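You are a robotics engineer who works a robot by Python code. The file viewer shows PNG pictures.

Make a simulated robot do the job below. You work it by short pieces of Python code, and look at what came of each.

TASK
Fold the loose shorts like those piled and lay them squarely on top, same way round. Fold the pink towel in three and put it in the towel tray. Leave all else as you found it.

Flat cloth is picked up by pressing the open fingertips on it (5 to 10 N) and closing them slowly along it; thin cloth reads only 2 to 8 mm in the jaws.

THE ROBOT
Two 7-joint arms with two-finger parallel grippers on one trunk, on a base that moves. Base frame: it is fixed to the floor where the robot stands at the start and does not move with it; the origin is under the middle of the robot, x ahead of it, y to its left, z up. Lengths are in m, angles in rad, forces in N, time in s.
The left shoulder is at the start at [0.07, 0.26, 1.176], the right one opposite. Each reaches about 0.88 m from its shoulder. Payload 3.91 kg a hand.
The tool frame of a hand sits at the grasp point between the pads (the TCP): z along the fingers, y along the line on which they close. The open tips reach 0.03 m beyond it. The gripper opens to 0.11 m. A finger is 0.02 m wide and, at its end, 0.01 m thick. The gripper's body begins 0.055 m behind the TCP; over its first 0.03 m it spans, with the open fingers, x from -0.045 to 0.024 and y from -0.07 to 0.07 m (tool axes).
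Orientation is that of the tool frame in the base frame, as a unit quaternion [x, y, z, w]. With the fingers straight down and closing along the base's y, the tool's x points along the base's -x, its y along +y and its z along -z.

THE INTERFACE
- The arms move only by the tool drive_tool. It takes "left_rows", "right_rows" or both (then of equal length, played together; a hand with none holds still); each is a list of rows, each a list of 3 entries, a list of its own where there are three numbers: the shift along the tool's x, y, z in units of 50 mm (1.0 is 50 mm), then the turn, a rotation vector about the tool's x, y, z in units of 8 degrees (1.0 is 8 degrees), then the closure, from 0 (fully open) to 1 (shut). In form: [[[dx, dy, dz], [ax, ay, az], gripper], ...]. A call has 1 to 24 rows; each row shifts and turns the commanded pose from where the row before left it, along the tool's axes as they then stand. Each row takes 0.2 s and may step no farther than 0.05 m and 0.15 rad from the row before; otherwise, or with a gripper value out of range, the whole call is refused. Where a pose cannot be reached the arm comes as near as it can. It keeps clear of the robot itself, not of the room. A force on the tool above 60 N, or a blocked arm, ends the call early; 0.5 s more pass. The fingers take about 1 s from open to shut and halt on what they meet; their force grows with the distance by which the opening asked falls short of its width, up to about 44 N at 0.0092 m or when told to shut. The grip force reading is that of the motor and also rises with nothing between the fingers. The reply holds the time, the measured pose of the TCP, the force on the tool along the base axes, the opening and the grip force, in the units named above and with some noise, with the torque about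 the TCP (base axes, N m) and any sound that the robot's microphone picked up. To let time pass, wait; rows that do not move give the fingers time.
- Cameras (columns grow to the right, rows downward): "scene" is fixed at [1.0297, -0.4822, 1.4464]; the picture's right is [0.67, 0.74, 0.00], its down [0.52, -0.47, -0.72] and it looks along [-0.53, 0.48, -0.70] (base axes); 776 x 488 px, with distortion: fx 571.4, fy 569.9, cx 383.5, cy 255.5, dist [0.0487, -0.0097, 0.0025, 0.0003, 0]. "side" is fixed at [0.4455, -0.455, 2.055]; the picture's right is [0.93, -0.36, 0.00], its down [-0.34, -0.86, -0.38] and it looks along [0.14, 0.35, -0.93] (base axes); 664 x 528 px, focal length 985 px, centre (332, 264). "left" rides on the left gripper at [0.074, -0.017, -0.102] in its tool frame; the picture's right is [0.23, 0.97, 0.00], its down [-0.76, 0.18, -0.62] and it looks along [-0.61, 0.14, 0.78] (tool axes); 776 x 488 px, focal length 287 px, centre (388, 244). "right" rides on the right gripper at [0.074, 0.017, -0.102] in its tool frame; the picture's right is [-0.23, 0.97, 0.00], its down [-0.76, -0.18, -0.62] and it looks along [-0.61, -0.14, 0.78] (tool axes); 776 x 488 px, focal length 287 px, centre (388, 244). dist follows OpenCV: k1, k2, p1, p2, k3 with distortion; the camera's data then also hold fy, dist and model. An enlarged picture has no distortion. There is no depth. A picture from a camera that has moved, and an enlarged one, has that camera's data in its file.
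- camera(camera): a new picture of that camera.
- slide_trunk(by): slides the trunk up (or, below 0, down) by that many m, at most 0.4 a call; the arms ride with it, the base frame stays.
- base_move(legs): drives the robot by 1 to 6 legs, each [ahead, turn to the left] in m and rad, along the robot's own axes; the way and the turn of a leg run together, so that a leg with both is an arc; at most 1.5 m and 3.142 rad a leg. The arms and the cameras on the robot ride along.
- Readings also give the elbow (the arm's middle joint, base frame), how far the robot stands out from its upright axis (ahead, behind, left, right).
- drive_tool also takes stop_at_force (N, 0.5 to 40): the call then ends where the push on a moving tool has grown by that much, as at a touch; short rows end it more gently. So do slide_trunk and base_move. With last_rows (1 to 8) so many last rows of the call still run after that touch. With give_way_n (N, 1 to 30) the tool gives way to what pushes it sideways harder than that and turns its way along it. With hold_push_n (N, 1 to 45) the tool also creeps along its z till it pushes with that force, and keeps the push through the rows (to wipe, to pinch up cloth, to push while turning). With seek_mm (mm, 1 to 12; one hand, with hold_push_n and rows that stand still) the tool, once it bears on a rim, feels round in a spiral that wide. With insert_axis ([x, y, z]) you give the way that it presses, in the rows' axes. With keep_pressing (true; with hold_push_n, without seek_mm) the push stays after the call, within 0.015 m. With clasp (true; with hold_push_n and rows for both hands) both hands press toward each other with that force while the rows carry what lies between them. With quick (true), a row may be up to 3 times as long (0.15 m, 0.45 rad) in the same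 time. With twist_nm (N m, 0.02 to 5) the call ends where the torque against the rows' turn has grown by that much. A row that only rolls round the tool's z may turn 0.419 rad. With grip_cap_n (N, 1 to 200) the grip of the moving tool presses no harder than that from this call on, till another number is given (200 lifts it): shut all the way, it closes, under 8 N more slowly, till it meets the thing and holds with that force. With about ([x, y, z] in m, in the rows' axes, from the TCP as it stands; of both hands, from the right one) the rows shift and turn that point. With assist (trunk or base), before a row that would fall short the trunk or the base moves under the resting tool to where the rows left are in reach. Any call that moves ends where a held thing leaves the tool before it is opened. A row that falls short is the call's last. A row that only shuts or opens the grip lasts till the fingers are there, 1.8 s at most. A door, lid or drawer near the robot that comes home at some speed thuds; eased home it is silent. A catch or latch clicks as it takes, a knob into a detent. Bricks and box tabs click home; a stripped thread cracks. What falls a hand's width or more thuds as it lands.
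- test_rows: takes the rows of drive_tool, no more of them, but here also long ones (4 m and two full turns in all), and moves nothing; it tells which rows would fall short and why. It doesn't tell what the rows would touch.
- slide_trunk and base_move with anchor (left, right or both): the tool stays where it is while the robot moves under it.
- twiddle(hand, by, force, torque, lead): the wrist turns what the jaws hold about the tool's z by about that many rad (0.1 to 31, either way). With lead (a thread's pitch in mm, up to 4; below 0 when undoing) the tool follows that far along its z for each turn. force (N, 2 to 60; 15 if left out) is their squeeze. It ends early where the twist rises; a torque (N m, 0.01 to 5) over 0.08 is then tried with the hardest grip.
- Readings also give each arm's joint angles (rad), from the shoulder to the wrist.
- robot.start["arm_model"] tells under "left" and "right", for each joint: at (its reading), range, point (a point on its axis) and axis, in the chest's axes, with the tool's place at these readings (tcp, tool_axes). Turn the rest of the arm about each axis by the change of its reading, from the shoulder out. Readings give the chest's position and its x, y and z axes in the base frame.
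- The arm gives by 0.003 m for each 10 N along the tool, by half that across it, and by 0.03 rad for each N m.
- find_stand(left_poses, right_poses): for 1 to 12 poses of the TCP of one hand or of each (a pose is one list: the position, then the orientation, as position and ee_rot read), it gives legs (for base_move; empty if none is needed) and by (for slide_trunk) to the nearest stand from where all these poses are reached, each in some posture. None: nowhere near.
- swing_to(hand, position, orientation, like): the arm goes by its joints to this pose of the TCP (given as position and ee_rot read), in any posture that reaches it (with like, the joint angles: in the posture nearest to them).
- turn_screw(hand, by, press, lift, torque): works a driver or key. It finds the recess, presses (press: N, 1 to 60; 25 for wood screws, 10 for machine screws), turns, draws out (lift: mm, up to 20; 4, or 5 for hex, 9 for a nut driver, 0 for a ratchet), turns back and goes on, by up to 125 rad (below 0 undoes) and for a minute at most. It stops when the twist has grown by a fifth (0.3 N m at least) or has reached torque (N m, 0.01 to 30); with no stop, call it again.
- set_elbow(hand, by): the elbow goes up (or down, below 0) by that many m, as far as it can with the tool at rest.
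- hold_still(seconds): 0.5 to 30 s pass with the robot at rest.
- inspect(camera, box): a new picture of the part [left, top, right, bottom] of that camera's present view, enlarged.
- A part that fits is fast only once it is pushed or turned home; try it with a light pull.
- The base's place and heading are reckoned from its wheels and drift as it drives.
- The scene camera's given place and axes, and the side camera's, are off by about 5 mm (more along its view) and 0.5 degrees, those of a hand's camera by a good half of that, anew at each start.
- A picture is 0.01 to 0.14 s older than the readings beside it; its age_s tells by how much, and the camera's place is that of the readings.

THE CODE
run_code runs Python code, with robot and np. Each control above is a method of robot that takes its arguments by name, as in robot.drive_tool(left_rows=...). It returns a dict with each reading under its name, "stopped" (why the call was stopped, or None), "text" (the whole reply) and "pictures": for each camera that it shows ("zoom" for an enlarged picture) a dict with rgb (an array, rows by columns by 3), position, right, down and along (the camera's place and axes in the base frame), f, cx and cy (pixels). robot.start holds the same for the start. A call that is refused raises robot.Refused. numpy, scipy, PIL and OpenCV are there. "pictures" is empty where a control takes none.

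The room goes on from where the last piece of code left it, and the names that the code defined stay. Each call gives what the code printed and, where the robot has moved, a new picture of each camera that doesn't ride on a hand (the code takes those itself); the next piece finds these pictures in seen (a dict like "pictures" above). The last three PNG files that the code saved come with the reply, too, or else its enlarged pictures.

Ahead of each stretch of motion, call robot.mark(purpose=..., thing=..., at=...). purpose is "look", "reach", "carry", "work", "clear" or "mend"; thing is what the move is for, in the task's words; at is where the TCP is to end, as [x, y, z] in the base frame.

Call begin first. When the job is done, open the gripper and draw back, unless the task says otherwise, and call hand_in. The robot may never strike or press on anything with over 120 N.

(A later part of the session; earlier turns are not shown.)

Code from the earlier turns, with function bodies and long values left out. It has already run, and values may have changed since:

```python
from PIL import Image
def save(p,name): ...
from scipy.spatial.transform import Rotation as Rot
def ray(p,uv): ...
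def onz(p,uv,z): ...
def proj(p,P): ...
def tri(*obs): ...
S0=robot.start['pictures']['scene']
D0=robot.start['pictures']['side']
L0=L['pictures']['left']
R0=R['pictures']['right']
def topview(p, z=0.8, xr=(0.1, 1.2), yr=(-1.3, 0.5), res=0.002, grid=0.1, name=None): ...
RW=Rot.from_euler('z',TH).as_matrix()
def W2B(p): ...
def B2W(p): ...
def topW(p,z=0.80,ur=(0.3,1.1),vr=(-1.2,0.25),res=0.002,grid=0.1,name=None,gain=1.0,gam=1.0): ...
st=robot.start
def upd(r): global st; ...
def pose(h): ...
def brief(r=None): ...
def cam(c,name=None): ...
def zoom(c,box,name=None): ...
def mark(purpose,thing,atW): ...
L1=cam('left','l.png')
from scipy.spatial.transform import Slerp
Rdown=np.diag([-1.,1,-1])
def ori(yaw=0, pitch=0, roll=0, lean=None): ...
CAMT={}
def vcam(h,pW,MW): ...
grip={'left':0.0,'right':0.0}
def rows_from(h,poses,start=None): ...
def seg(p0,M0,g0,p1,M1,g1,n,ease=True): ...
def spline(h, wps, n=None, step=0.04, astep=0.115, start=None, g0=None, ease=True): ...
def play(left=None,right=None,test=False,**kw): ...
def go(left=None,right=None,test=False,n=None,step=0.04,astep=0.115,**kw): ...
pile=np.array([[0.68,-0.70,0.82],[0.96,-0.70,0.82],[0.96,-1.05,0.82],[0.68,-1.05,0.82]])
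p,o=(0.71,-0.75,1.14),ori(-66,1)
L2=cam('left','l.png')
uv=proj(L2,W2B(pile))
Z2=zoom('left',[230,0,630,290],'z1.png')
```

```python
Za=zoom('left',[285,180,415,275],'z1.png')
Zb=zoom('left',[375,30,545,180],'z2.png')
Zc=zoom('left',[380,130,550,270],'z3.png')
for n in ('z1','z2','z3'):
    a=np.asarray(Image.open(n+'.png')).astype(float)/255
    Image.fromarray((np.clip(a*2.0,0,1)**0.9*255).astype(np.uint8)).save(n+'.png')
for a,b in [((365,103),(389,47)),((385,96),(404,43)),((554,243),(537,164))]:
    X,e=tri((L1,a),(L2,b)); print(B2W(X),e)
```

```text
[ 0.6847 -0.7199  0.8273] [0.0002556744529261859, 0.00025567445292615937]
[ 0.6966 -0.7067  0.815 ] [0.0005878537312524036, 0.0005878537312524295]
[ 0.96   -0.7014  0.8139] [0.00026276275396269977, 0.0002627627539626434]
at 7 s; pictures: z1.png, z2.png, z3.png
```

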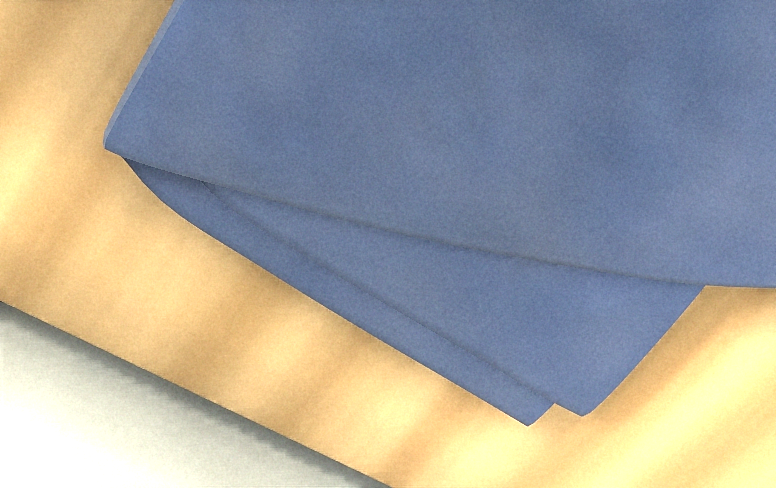

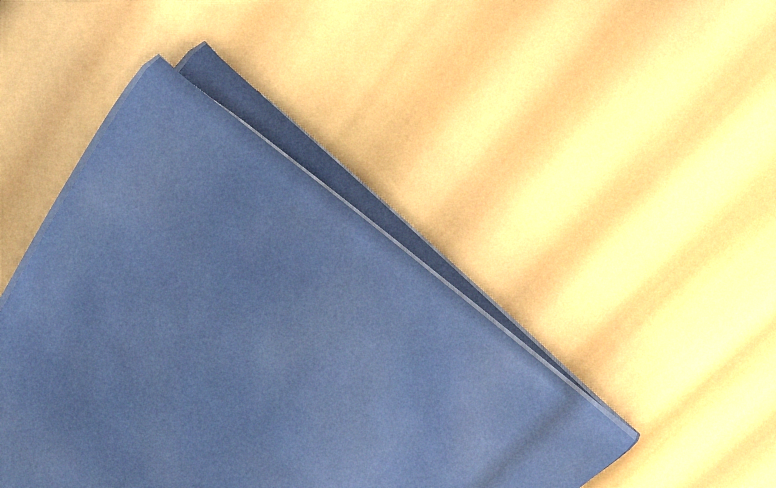

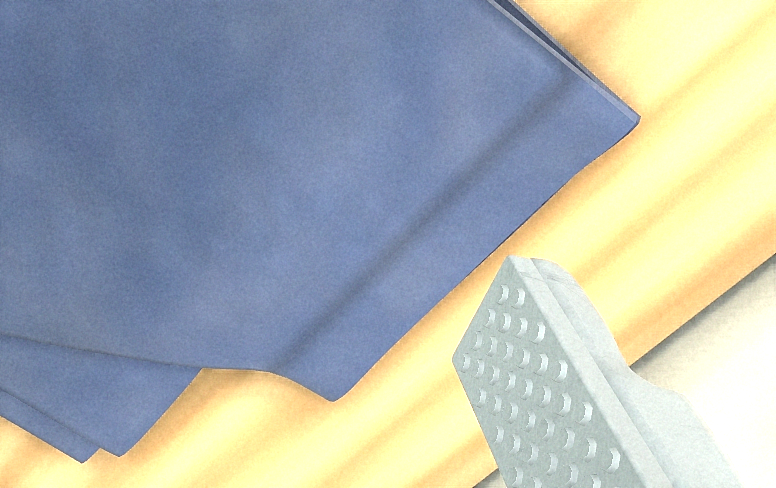

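```python
mark('reach','loose shorts',[0.545,-0.51,1.03])
r=upd(robot.base_move(legs=[[0,1.111]])); brief()
R2=cam('right','r.png')
uv=proj(R2,W2B([[0.57,-0.3,0.82],[0.83,-0.3,0.82],[0.83,-0.6,0.82],[0.57,-0.6,0.82]])); print(uv)
def bright(p,name,gain=2.0,gam=0.9):
    a=np.asarray(p['rgb']).astype(float)/255
    Image.fromarray((np.clip(a*gain,0,1)**gam*255).astype(np.uint8)).save(name)
Zr=zoom('right',[280,40,620,300]); bright(Zr,'z1.png')
```

```text
t 9.8 stopped None
left W [ 0.7689 -0.0814  1.1395] z [ 0.01 -0.   -1.  ] y [ 0.06  1.   -0.  ] w 0.11 gf 0.0 F [-0.4 -0.  -0.1] q [2.332, 0.415, -2.297, 1.415, -1.325, 0.724, 2.363]
right W [ 0.5416 -0.5183  1.0308] z [ 0.  0. -1.] y [0.02 1.   0.  ] w 0.11 gf 0.0 F [0.  0.  0.1] q [2.164, 0.379, -1.812, 2.412, -1.147, 0.354, -2.67]
base W [ 0.1863 -0.3681] -0.017 chest z 1.1759
[[616.6772  79.8272]
 [575.8069 270.3366]
 [383.162  302.2549]
 [323.8707 154.5796]]
at 10 s; pictures: scene, side, r.png, z1.png
```

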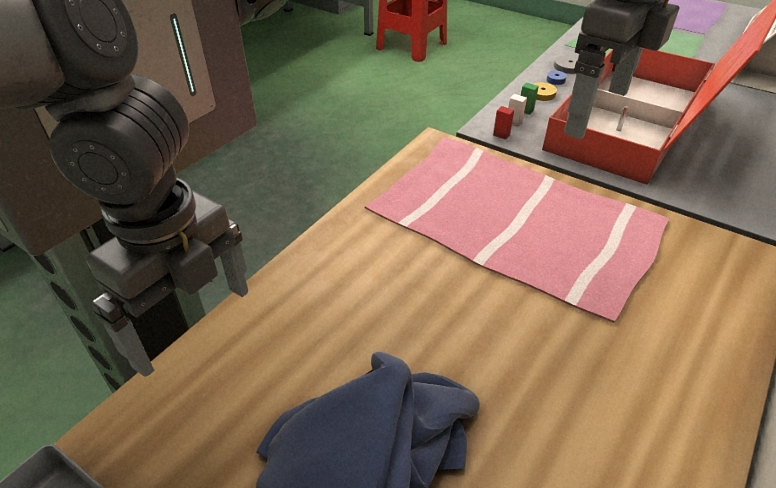

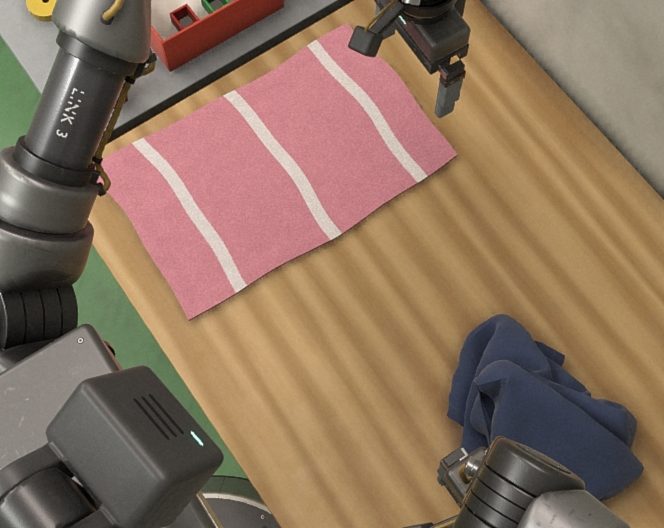

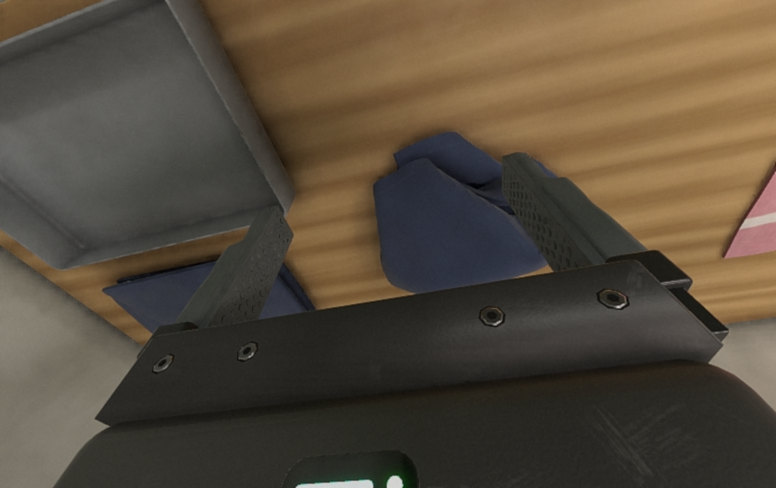

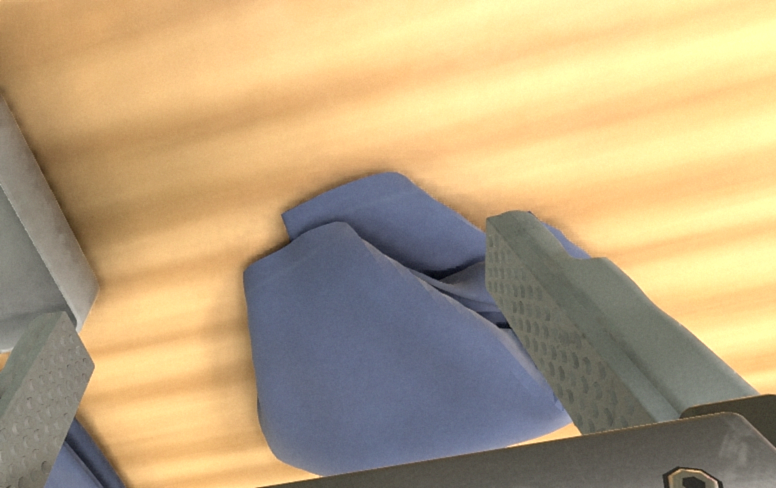

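```python
def zavg(c,box,n=4):
    ps=[zoom(c,box) for i in range(n)]
    p=dict(ps[0]); p['rgb']=np.mean([np.asarray(q['rgb']).astype(float) for q in ps],0); return p
def enh(p,name,lo=None,hi=None):
    a=np.asarray(p['rgb']).astype(float)
    m=(a[...,2]>a[...,0]+6)
    g=a.mean(-1)
    if m.sum()>100:
        l,h=np.percentile(g[m],[0.5,99.7])
    else: l,h=0,255
    l=l*0.7 if lo is None else lo; h=h*1.08 if hi is None else hi
    Image.fromarray((np.clip((a-l)/(h-l)*0.85,0,1)*255).astype(np.uint8)).save(name)
Za=zavg('scene',[350,340,500,488]); enh(Za,'z1.png')
Zb=zavg('side',[435,305,595,445]); enh(Zb,'z2.png')
Zc=zavg('right',[360,115,540,235]); enh(Zc,'z3.png')
```

```text
at 10 s; pictures: z1.png, z2.png, z3.png
```

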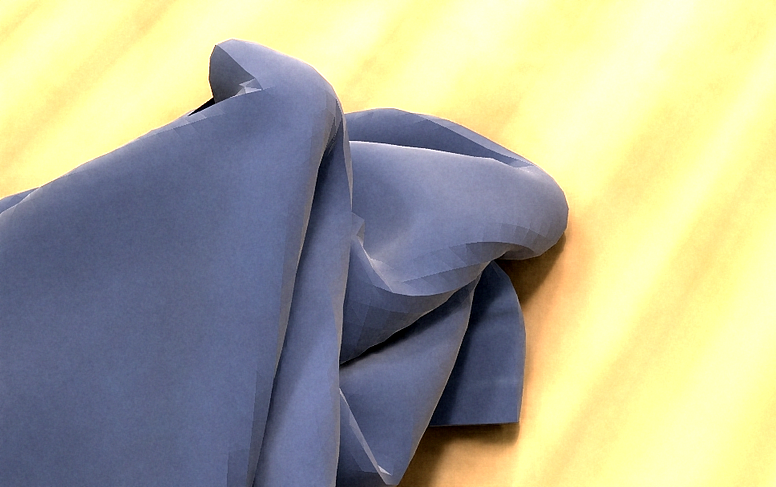

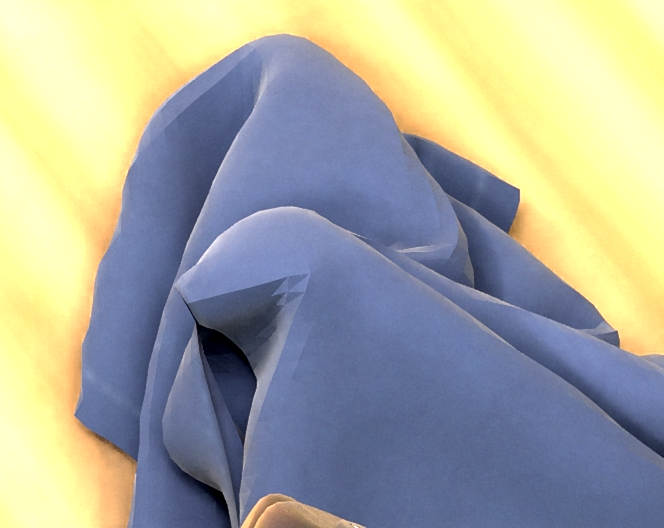

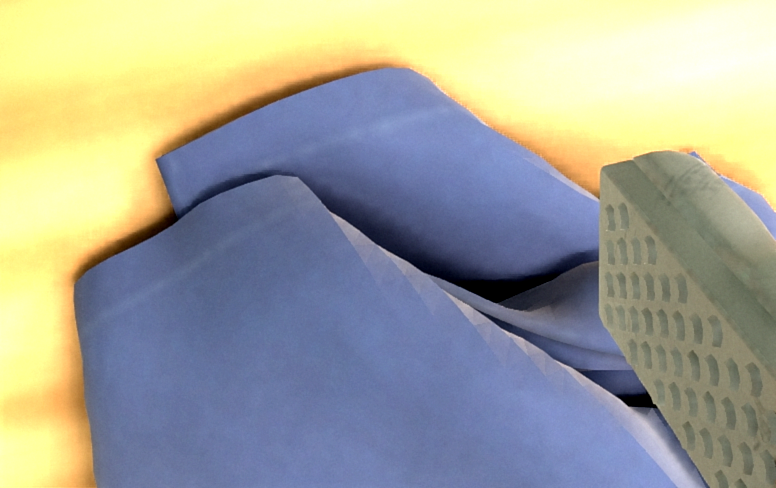

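```python
enh(Z2,'z1.png')
Zd=zavg('scene',[240,380,400,488]); enh(Zd,'z2.png')
Ze=zavg('side',[520,370,664,510]); enh(Ze,'z3.png')
print('C',[B2W(x) if i==0 else x for i,x in enumerate(tri((Za,(520,423)),(Zb,(520,190))))])
print('apex',[B2W(x) if i==0 else x for i,x in enumerate(tri((Za,(217,45)),(Zb,(177,285))))])
print('pt',[B2W(x) if i==0 else x for i,x in enumerate(tri((Za,(385,483)),(Zb,(618,333))))])
print('B',B2W(onz(Zb,(75,415),0.805)),B2W(onz(Zc,(695,152),0.805)))
print('A',B2W(onz(Zc,(157,158),0.805)),B2W(onz(D0,(495,527),0.805)),B2W(onz(S0,(257,450),0.805)))
print('A2',B2W(onz(Zc,(405,68),0.81)))
print('top',B2W(onz(Zc,(76,282),0.82)),B2W(onz(Zc,(295,177),0.82)))
```

```text
C [array([ 0.795 , -0.4065,  0.8154]), [0.0006092733390957644, 0.0006092733390958306]]
apex [array([ 0.6523, -0.3797,  0.894 ]), [0.0023830772370363232, 0.002383077237036304]]
pt [array([ 0.7753, -0.4672,  0.8548]), [0.0009001185096355897, 0.0009001185096355868]]
B [ 0.6218 -0.3813  0.805 ] [ 0.6299 -0.3759  0.805 ]
A [ 0.5939 -0.5259  0.805 ] [ 0.5857 -0.5273  0.805 ] [ 0.5798 -0.5214  0.805 ]
A2 [ 0.5842 -0.4548  0.81  ]
top [ 0.6187 -0.5566  0.82  ] [ 0.6028 -0.4889  0.82  ]
at 10 s; pictures: z1.png, z2.png, z3.png
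```

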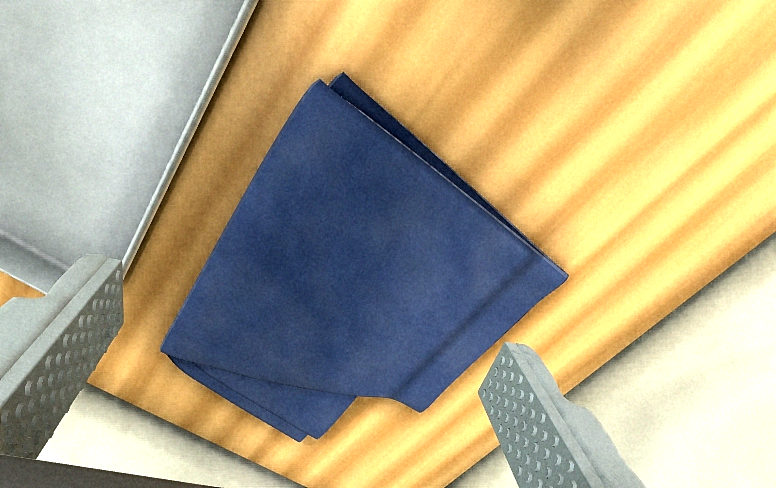

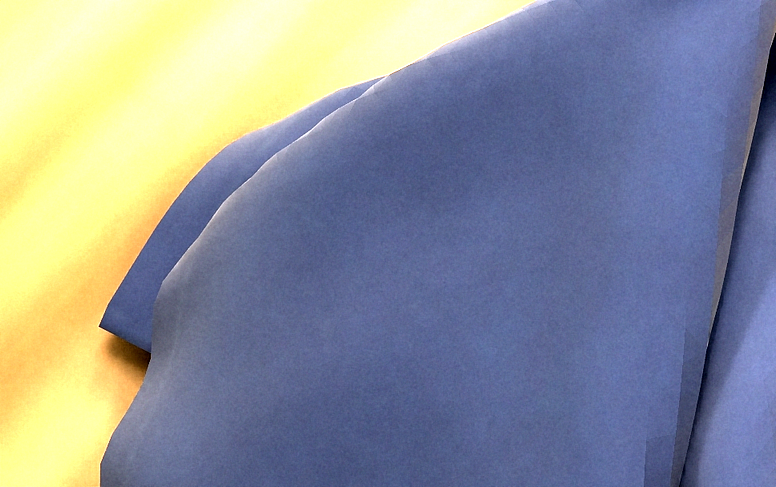

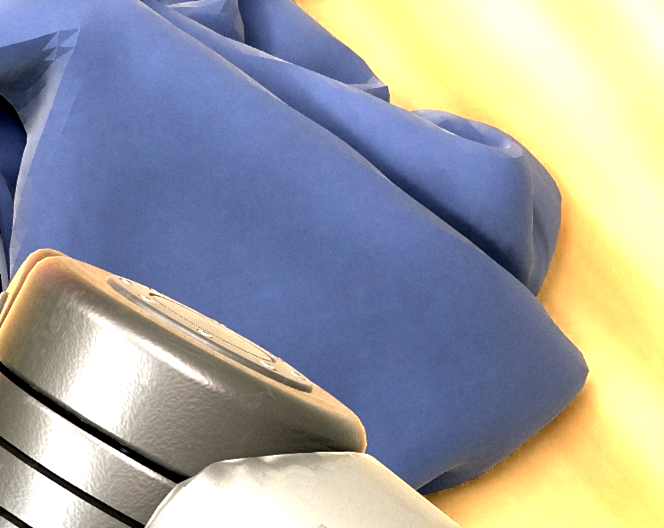

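```python
mark('reach','loose shorts',[0.597,-0.492,0.83])
go(right=[((0.590,-0.492,0.905),ori(0,0),0.5)]); brief()
R3=cam('right','r.png')
Zf=zavg('right',[270,40,530,240]); enh(Zf,'z1.png')
topW(Zf,z=0.808,ur=(0.53,0.70),vr=(-0.60,-0.36),res=0.0003,name='t1.png',gain=1.8,grid=0.02)
```

```text
t 11.2 stopped None
left W [ 0.7689 -0.081   1.1394] z [ 0.01 -0.   -1.  ] y [ 0.06  1.   -0.  ] w 0.11 gf 0.1 F [-0.3 -0.3 -0.1] q [2.332, 0.415, -2.297, 1.417, -1.325, 0.723, 2.365]
right W [ 0.5896 -0.4922  0.9054] z [-0. -0. -1.] y [ 0.01  1.   -0.  ] w 0.055 gf 0.0 F [-0.3  0.1  0.3] q [1.854, 0.258, -1.983, 2.171, -1.141, 0.047, -2.861]
base W [ 0.1863 -0.3681] -0.017 chest z 1.1762
at 11 s; pictures: scene, side, r.png, z1.png, t1.png
```

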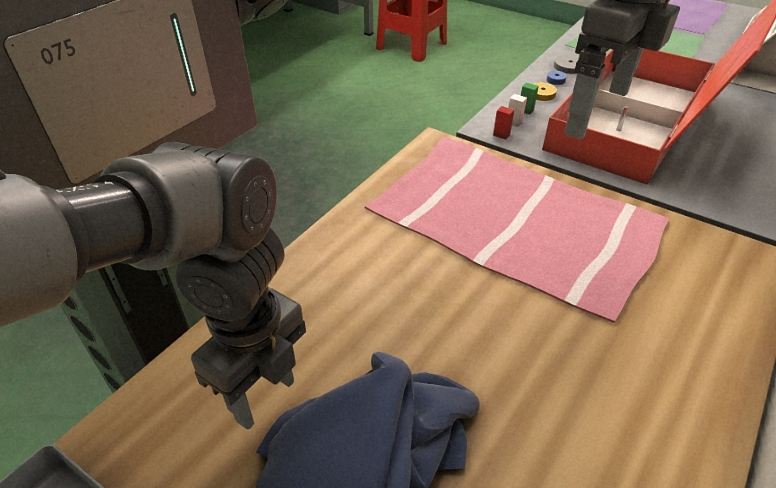

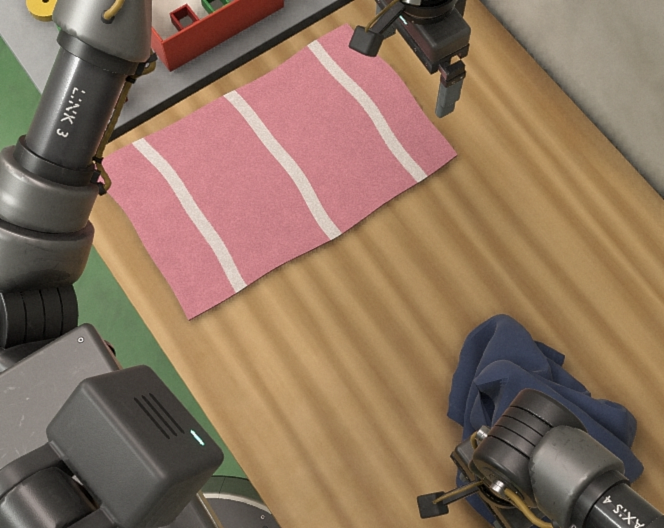

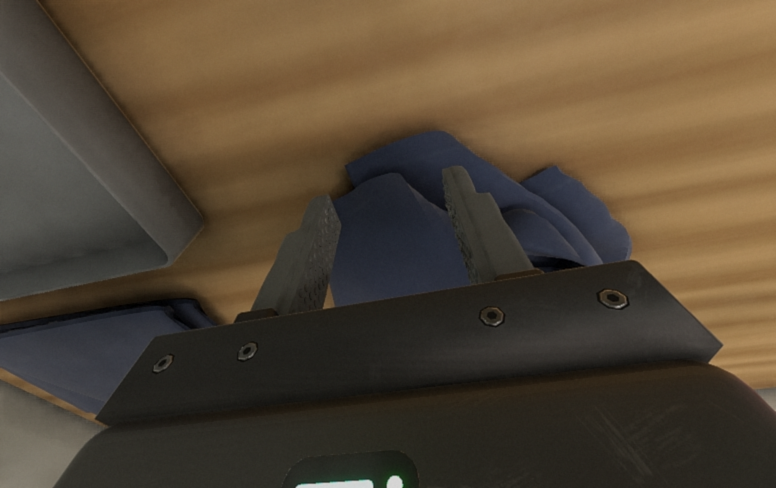

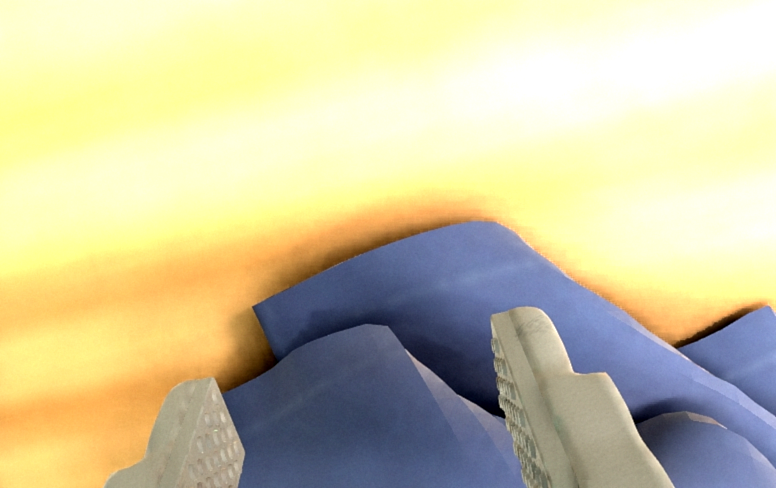

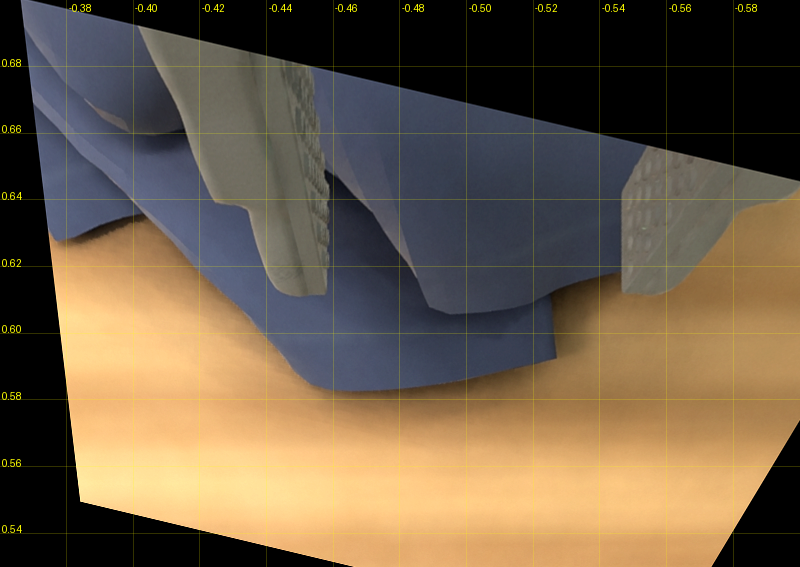

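```python
def still(h,gs): return [[[0,0,0],[0,0,0],float(g)] for g in gs]
go(right=[((0.594,-0.491,0.850),ori(0,0),0.5)])
p,M=pose('right')
r=play(right=seg(p,M,0.5,(0.594,-0.491,0.822),ori(0,0),0.5,7,ease=False),stop_at_force=4); brief()
r=upd(robot.drive_tool(right_rows=still('right',[0.5,0.5]+list(np.linspace(0.54,1,12))+[1,1]),hold_push_n=7)); grip['right']=1.0
print(r['text']); brief()
R4=cam('right','r.png')
```

```text
STOP stopped in row 6 (right hand): the force on the tool changed by as much as was asked; the commanded pose now lies on the row's line, as far along as the tool got
t 13.9 stopped stopped in row 6 (right hand): the force on the tool changed by as much as was asked; the commanded pose now lies on the row's line, as far along as the tool got
left W [ 0.769  -0.0809  1.1391] z [ 0.01 -0.   -1.  ] y [ 0.06  1.   -0.  ] w 0.11 gf 0.0 F [-0.2  0.  -0.1] q [2.332, 0.415, -2.297, 1.417, -1.325, 0.723, 2.363]
right W [ 0.5939 -0.4908  0.8327] z [ 0.  0. -1.] y [-0.  1.  0.] w 0.0549 gf 0.0 F [ 0.  -0.3  2.5] q [1.689, 0.234, -2.058, 2.072, -1.107, -0.115, -2.951]
base W [ 0.1863 -0.3681] -0.017 chest z 1.1761
t: 24.7
left_position: [0.7669, 0.0989, 1.1393]
left_ee_rot: [-0.085, 0.996, -0.001, 0.005]
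left_wrist_force: [-0.4, 0.1, -0.4]
left_mean force: [-0.24, -0.01, -0.12]
left_torque: [-0.01, -0.05, 0.0]
left_gripper_width: 0.11
left_grasp_force: 0.0
left_joint angles: [2.332, 0.415, -2.297, 1.417, -1.325, 0.723, 2.363]
left_elbow: [0.516, 0.14, 1.407]
right_position: [0.691, -0.3399, 0.8333]
right_ee_rot: [-0.118, 0.993, 0.001, 0.001]
right_wrist_force: [0.8, 0.0, 6.0]
right_mean force: [0.38, 0.44, 6.87]
right_torque: [-0.01, -0.08, -0.02]
right_gripper_width: 0.0035
right_grasp_force: 43.9
right_joint angles: [1.688, 0.232, -2.054, 2.07, -1.114, -0.112, -2.95]
right_elbow: [0.767, -0.534, 1.206]
right joints allow a turn about the tool's z of: [5.934, 0.0]
trunk travel left (down, up): [-0.686, 0.254]
robot x, y, heading: [0.2662, -0.3151, 0.216]
stands out: [0.63, 0.28, 0.48, 0.4]
chest position: [0.2655, -0.3155, 1.1762]
chest axes: [[0.977, 0.2131, -0.0001], [-0.2131, 0.977, -0.0002], [0.0, 0.0002, 1.0]]
t 24.7 stopped None
left W [ 0.769  -0.0808  1.1393] z [ 0.01 -0.   -1.  ] y [ 0.06  1.   -0.  ] w 0.11 gf 0.0 F [-0.4  0.2 -0.4] q [2.332, 0.415, -2.297, 1.417, -1.325, 0.723, 2.363]
right W [ 0.5938 -0.4903  0.8333] z [ 0.  0. -1.] y [-0.  1.  0.] w 0.0035 gf 43.9 F [ 0.8 -0.2  6. ] q [1.688, 0.232, -2.054, 2.07, -1.114, -0.112, -2.95]
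base W [ 0.1863 -0.3681] -0.017 chest z 1.1762
at 25 s; pictures: scene, side, r.png
```

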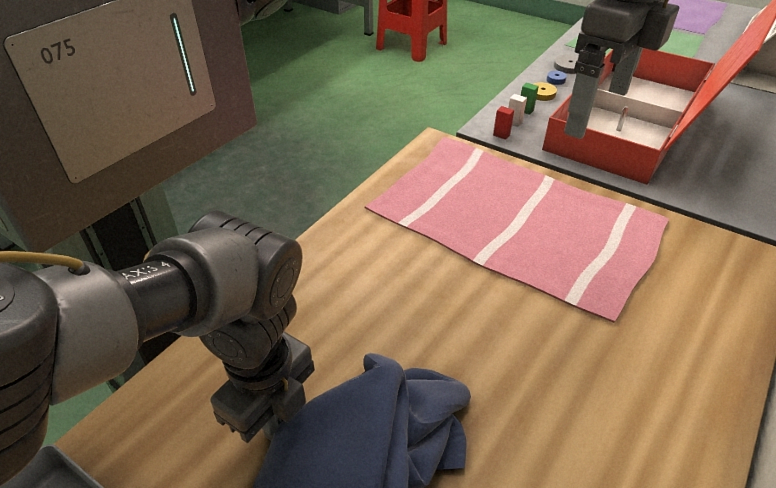

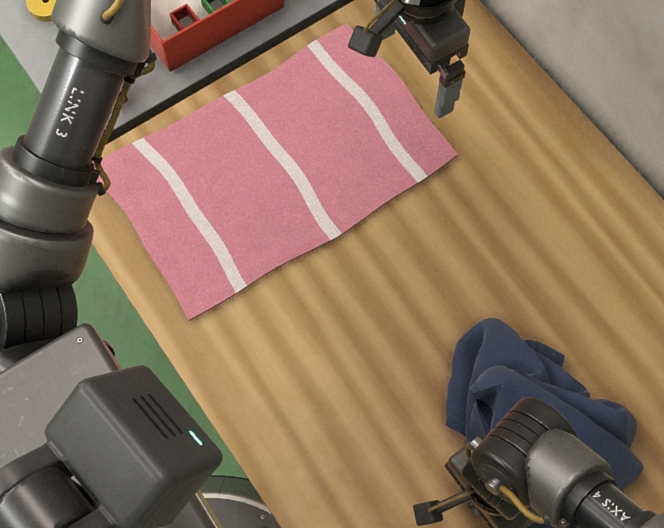

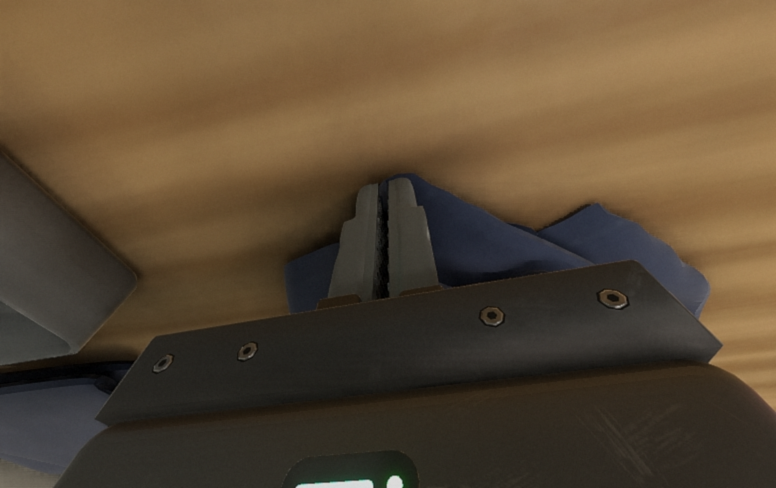

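```python
AM=robot.start['arm_model']
def fk(h,q):
    m=AM[h]; T=np.eye(4); pts=[]
    for i in range(7):
        a=np.array(m['axis'][i]); a=a/np.linalg.norm(a); p=np.array(m['point'][i])
        pts.append(T[:3,:3]@p+T[:3,3])
        Rm=Rot.from_rotvec(a*(q[i]-m['at'][i])).as_matrix(); Ti=np.eye(4); Ti[:3,:3]=Rm; Ti[:3,3]=p-Rm@p; T=T@Ti
    return T[:3,:3]@np.array(m['tcp'])+T[:3,3], T[:3,:3]@np.array(m['tool_axes']).T, np.array(pts)
def chestW(base=None):
    if base is None:
        return B2W(st['chest position']), RW.T@np.array(st['chest axes']).T
    u,v,a,z=base; return np.array([u,v,z]),Rot.from_euler('z',a).as_matrix()
def fkW(h,q,base=None):
    c,C=chestW(base); p,M,pts=fk(h,q); return c+C@p,C@M,c+pts@C.T
for h in ('left','right'):
    p,M,pts=fkW(h,st[h+'_joint angles']); print(p,pose(h)[0],np.abs(M-pose(h)[1]).max())
from scipy.optimize import least_squares
def ik(h,p,M,q0=None,base=None,w=0.01):
    q0=np.array(st[h+'_joint angles'] if q0 is None else q0,float); lo,hi=np.array(AM[h]['range']).T
    lo=lo+0.05; hi=hi-0.05
    def f(q):
        a,A,_=fkW(h,q,base); return np.concatenate([(a-p)*5,Rot.from_matrix(A@M.T).as_rotvec(),w*(q-q0)])
    s=least_squares(f,np.clip(q0,lo+1e-4,hi-1e-4),bounds=(lo,hi)); e=f(s.x)
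    return s.x,np.linalg.norm(e[:3])/5,np.linalg.norm(e[3:6])
def chk(h,wps,base=None,q0=None):
    q=q0
    for w in wps:
        q,e1,e2=ik(h,np.array(w[0],float),w[1],q,base); print(h,np.round(w[0],3),'q',q.round(2),'err %.3f %.2f'%(e1,e2),'elbow',fkW(h,q,base)[2][3].round(2))
    return q
wps=[((0.594,-0.485,0.92),ori(0,0),1),((0.60,-0.44,1.10),ori(0,0,20),1),((0.62,-0.40,1.28),ori(0,0,45),1)]
chk('right',wps); go(right=wps,test=True)
wps=[((0.594,-0.485,0.92),ori(0,0),1),((0.60,-0.44,1.10),ori(0,20),1),((0.62,-0.42,1.28),ori(0,45),1)]
chk('right',wps); go(right=wps,test=True)
```

```text
[ 0.7687 -0.0809  1.1394] [ 0.769  -0.0808  1.1393] 0.001945638069141345
[ 0.5939 -0.4904  0.8335] [ 0.5938 -0.4903  0.8333] 0.0017506643886941655
right [ 0.594 -0.485  0.92 ] q [ 1.87  0.25 -1.95  2.16 -1.16  0.08 -2.86] err 0.000 0.00 elbow [ 0.61 -0.7   1.28]
right [ 0.6  -0.44  1.1 ] q [ 2.11  0.45 -1.65  2.14 -1.05  0.42 -2.86] err 0.000 0.00 elbow [ 0.55 -0.77  1.36]
right [ 0.62 -0.4   1.28] q [ 2.18  0.54 -1.42  1.88 -0.89  0.63 -2.84] err 0.000 0.00 elbow [ 0.52 -0.8   1.37]
every row is in reach
right [ 0.594 -0.485  0.92 ] q [ 1.87  0.25 -1.95  2.16 -1.16  0.08 -2.86] err 0.000 0.00 elbow [ 0.61 -0.7   1.28]
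right [ 0.6  -0.44  1.1 ] q [ 2.29  0.16 -1.71  2.24 -1.27  0.23 -2.64] err 0.000 0.00 elbow [ 0.54 -0.66  1.42]
right [ 0.62 -0.42  1.28] q [ 2.65  0.14 -1.63  2.08 -1.4   0.24 -2.77] err 0.000 0.00 elbow [ 0.43 -0.65  1.51]
every row is in reach
at 27 s; pictures: scene, side
```

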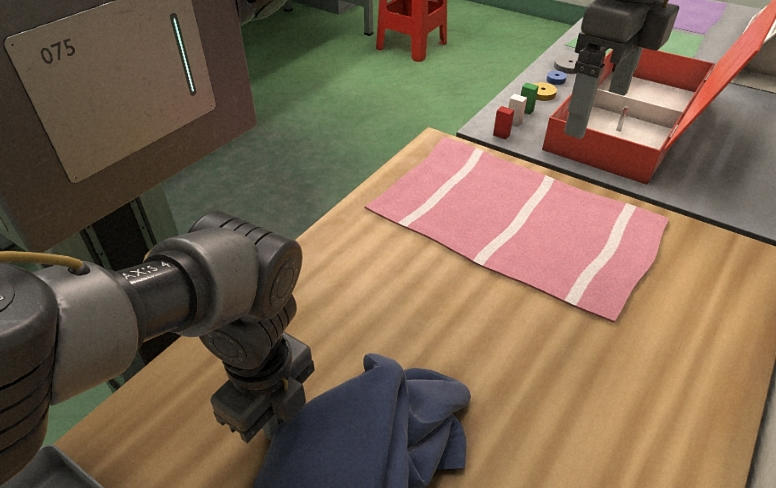

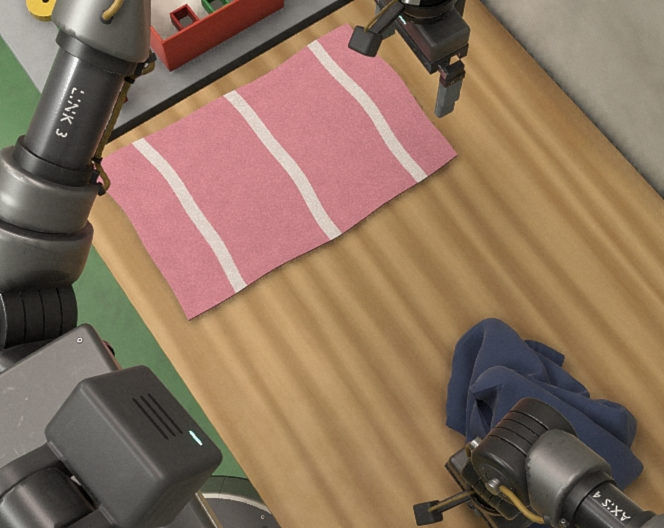

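```python
mark('work','loose shorts',[0.60,-0.40,1.20])
go(right=[((0.590,-0.485,0.92),ori(0,0),1),((0.59,-0.44,1.07),ori(0,10),1),((0.60,-0.40,1.20),ori(0,22),1)],step=0.03); brief()
R5=cam('right','r.png')
```

```text
t 30.2 stopped None
left W [ 0.7693 -0.0807  1.1392] z [ 0.01 -0.   -1.  ] y [ 0.06  1.   -0.  ] w 0.11 gf 0.2 F [-0.3  0.2  0.1] q [2.332, 0.415, -2.297, 1.415, -1.325, 0.723, 2.363]
right W [ 0.6005 -0.3982  1.1972] z [ 0.37 -0.01 -0.93] y [-0.    1.   -0.01] w 0.0029 gf 43.9 F [-0.1  0.6 -1.5] q [2.555, 0.084, -1.744, 2.012, -1.192, 0.487, -2.761]
base W [ 0.1863 -0.3681] -0.017 chest z 1.1761
at 30 s; pictures: scene, side, r.png
```

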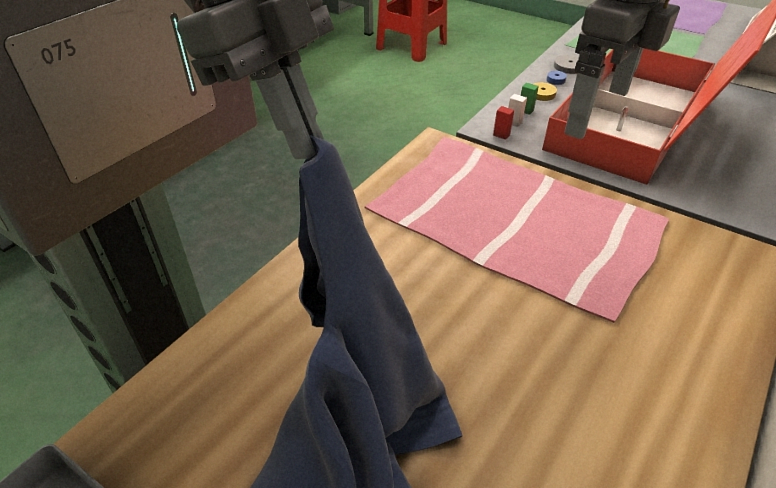

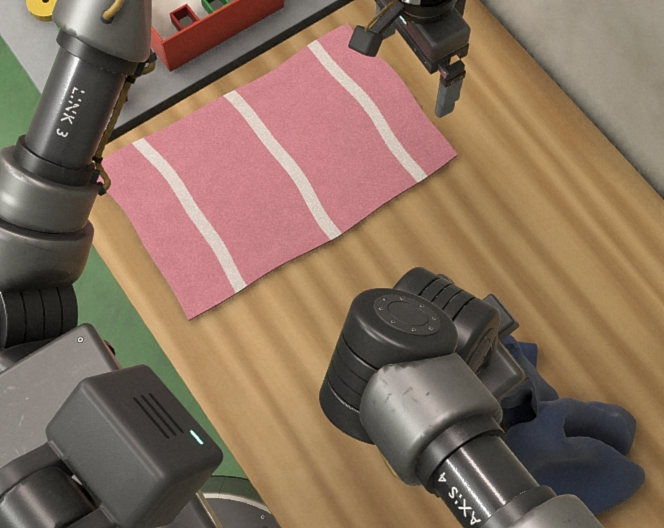

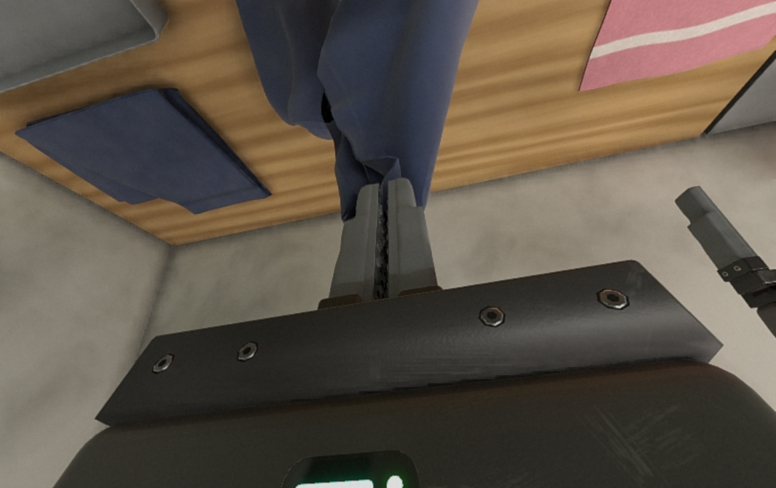

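```python
S1=seen['scene']; D1=seen['side']
Za=zavg('scene',[230,120,500,320]); enh(Za,'z1.png')
Zb=zavg('scene',[230,300,500,488]); enh(Zb,'z2.png')
Zc=zavg('side',[470,310,664,528]); enh(Zc,'z3.png')
print(B2W(onz(S1,(461,436),0.808)))
```

```text
[ 0.7707 -0.37    0.808 ]
at 32 s; pictures: z1.png, z2.png, z3.png
```

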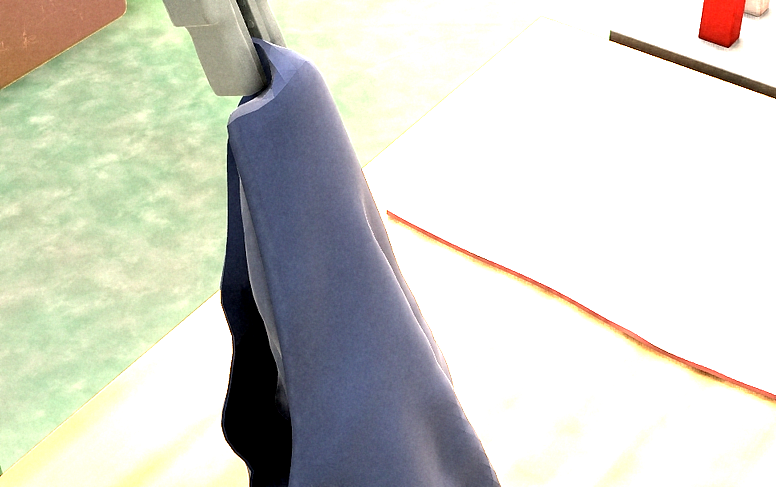

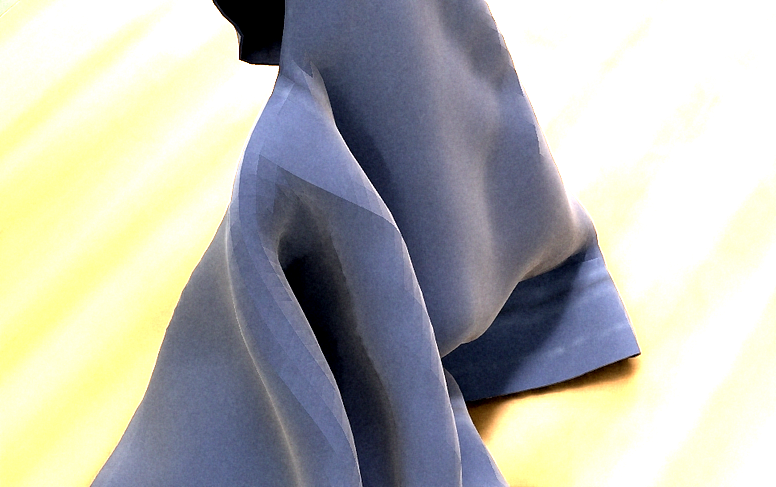

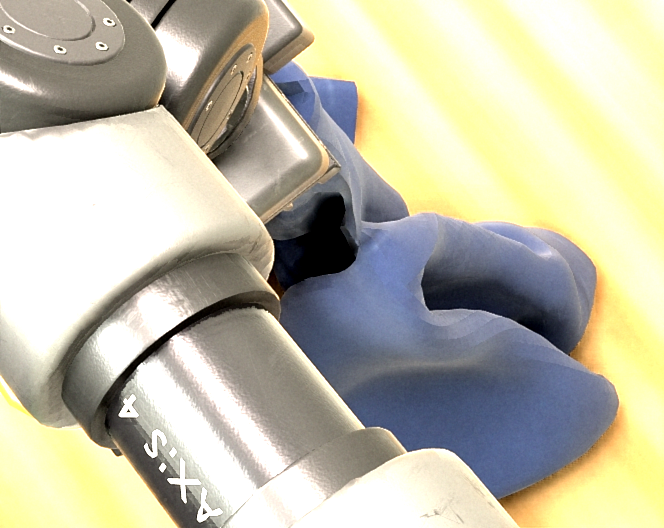

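```python
for uv in [(640,354),(470,402),(600,258),(520,282),(443,355)]:
    print(uv,B2W(onz(Zb,uv,0.808)))
X,e=tri((Zb,(640,354)),(Zc,(356,82))); print(B2W(X),e)
print(B2W(onz(Zc,(356,82),0.808)),B2W(onz(Zc,(355,145),0.808)),B2W(onz(Zc,(310,76),0.808)))
topW(Zb,z=0.808,ur=(0.62,0.84),vr=(-0.55,-0.27),res=0.0004,name='t1.png',gain=2.0,grid=0.02)
```

```text
(640, 354) [ 0.7719 -0.3694  0.808 ]
(470, 402) [ 0.7202 -0.4338  0.808 ]
(600, 258) [ 0.731 -0.336  0.808]
(520, 282) [ 0.706  -0.3693  0.808 ]
(443, 355) [ 0.6971 -0.4217  0.808 ]
[ 0.7736 -0.3742  0.8172] [7.520417422269788e-05, 7.520417422260286e-05]
[ 0.777  -0.3729  0.808 ] [ 0.754  -0.4003  0.808 ] [ 0.7584 -0.3559  0.808 ]
at 32 s; pictures: t1.png
```

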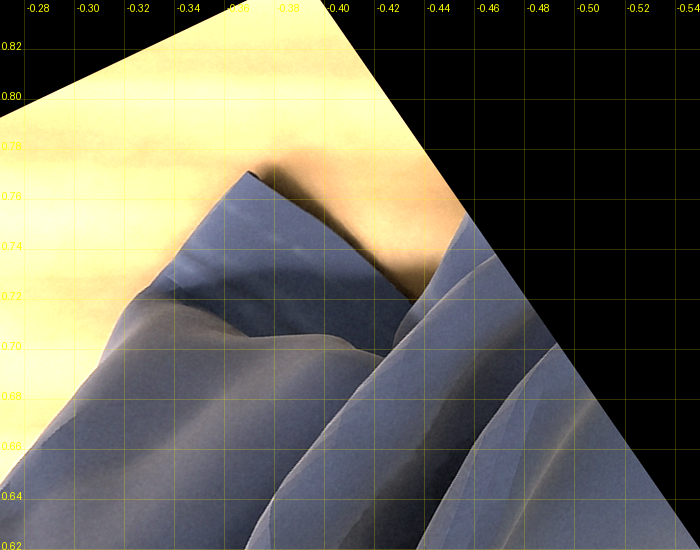

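```python
wps=[((0.775,-0.22,1.03),ori(-75),0.35),((0.755,-0.345,0.905),ori(-130),0.6)]
chk('left',wps+[((0.74,-0.366,0.83),ori(-130),0.6)]); r=go(left=wps,test=True)
if 'every row' in r['text']:
    mark('reach','loose shorts',[0.74,-0.366,0.83])
    go(left=wps,astep=0.125); brief()
    L3=cam('left','l.png')
    Zf=zavg('left',[260,40,560,260]); enh(Zf,'z1.png')
    topW(Zf,z=0.812,ur=(0.66,0.84),vr=(-0.50,-0.27),res=0.0003,name='t1.png',gain=1.8,grid=0.02)
```

```text
left [ 0.775 -0.22   1.03 ] q [ 2.17  0.17 -2.33  1.51 -0.97  0.63  1.58] err 0.000 0.00 elbow [ 0.58 -0.07  1.37]
left [ 0.755 -0.345  0.905] q [ 1.98 -0.14 -2.44  1.42 -0.69  0.52  0.94] err 0.000 0.00 elbow [ 0.61 -0.19  1.3 ]
left [ 0.74  -0.366  0.83 ] q [ 1.82 -0.2  -2.47  1.36 -0.67  0.42  0.96] err 0.000 0.00 elbow [ 0.62 -0.21  1.24]
every row is in reach
t 36.8 stopped None
left W [ 0.7554 -0.3452  0.9051] z [-0. -0. -1.] y [ 0.76 -0.64 -0.  ] w 0.043 gf 0.1 F [-0.3 -0.   0.2] q [1.881, -0.066, -2.225, 1.367, -0.958, 0.435, 0.784]
right W [ 0.6004 -0.3981  1.1969] z [ 0.37 -0.01 -0.93] y [-0.    1.   -0.01] w 0.0029 gf 43.9 F [-0.1  0.5 -1.4] q [2.553, 0.084, -1.744, 2.016, -1.19, 0.485, -2.759]
base W [ 0.1863 -0.3681] -0.017 chest z 1.1767
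at 38 s; pictures: scene, side, l.png, z1.png, t1.png
```

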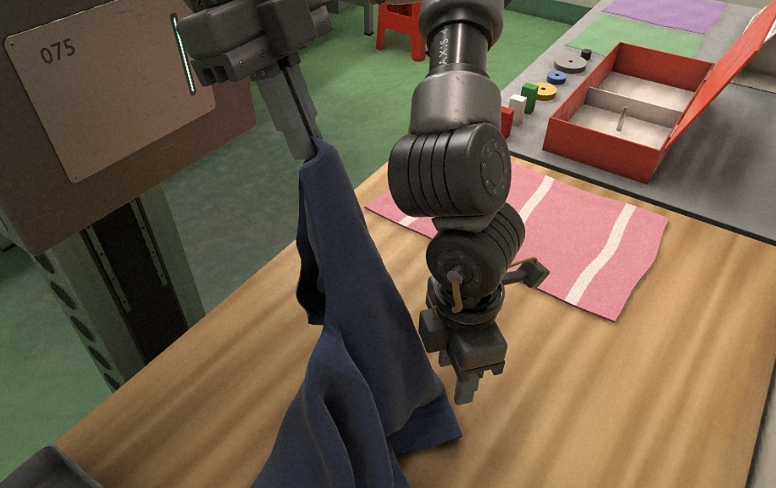

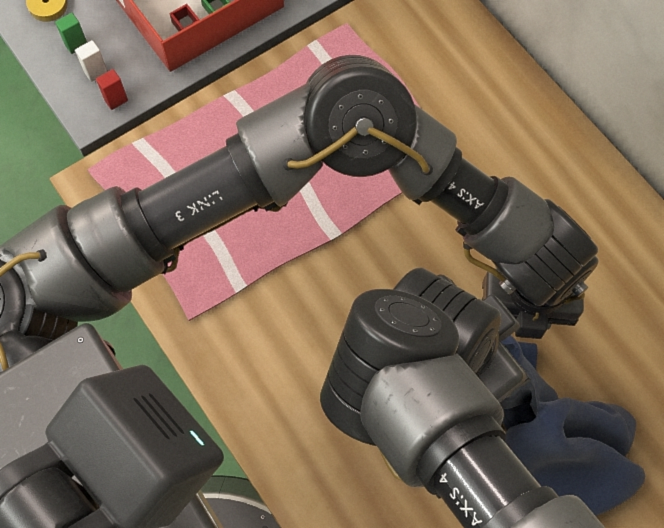

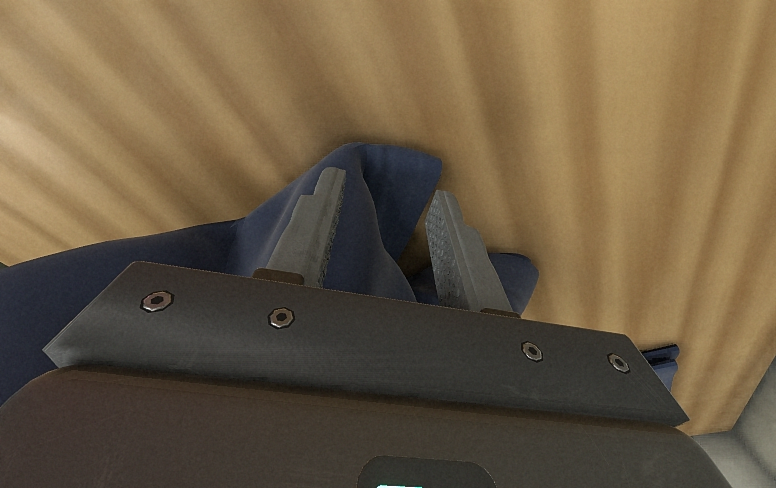

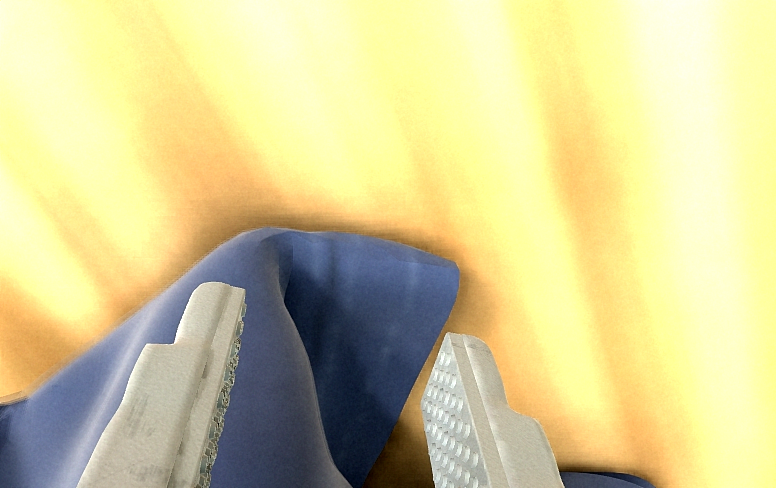

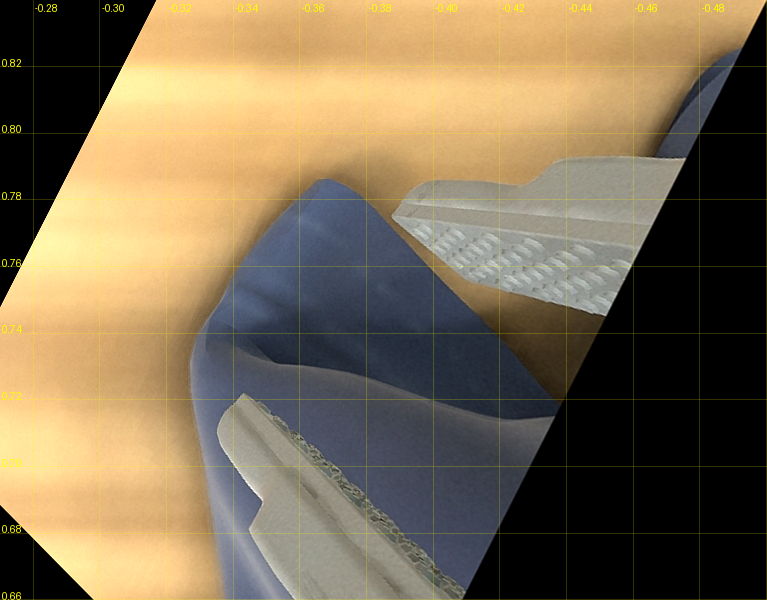

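```python
def touch(h,xy,M,g,z0=0.842,z1=0.824,f=4):
    p,M0=pose(h)
    return play(**{h:seg(p,M0,g,(xy[0],xy[1],z1),M,g,max(3,int(np.ceil((p[2]-z1)/0.004))),ease=False)},stop_at_force=f)
def pinch(hs,n=6,f=7):
    kw={h+'_rows':still(h,[grip[h]]+list(np.linspace(grip[h],1,n+1)[1:])) for h in hs}
    r=upd(robot.drive_tool(**kw,hold_push_n=f))
    for h in hs: grip[h]=1.0
    if r['stopped']: print('STOP',r['stopped'])
    return r
M=ori(-132)
go(left=[((0.760,-0.367,0.865),M,0.63),((0.753,-0.363,0.843),M,0.63)])
touch('left',(0.751,-0.362),M,0.63); brief()
pinch(['left']); brief()
L4=cam('left','l.png')
```

```text
STOP stopped in row 3 (left hand): the force on the tool changed by as much as was asked; the commanded pose now lies on the row's line, as far along as the tool got
t 40.9 stopped stopped in row 3 (left hand): the force on the tool changed by as much as was asked; the commanded pose now lies on the row's line, as far along as the tool got
left W [ 0.7527 -0.3624  0.8417] z [ 0.  0. -1.] y [ 0.74 -0.67  0.  ] w 0.04 gf 0.1 F [-0.2  0.5  0.5] q [1.73, -0.115, -2.213, 1.26, -0.976, 0.339, 0.712]
right W [ 0.6004 -0.3987  1.1969] z [ 0.37 -0.01 -0.93] y [-0.    1.   -0.01] w 0.0024 gf 44.2 F [-0.   0.7 -1.7] q [2.553, 0.084, -1.744, 2.016, -1.19, 0.485, -2.759]
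base W [ 0.1863 -0.3681] -0.017 chest z 1.1768
t 52.3 stopped None
left W [ 0.7521 -0.3634  0.8369] z [-0. -0. -1.] y [ 0.74 -0.67 -0.  ] w 0.0077 gf 4.8 F [-1.3  0.3  7.5] q [1.716, -0.117, -2.213, 1.244, -0.974, 0.34, 0.707]
right W [ 0.6    -0.3986  1.1967] z [ 0.37 -0.01 -0.93] y [-0.    1.   -0.01] w 0.0024 gf 44.0 F [ 0.4  0.8 -3.1] q [2.553, 0.084, -1.745, 2.016, -1.19, 0.483, -2.759]
base W [ 0.1863 -0.3681] -0.017 chest z 1.177
at 52 s; pictures: scene, side, l.png
```

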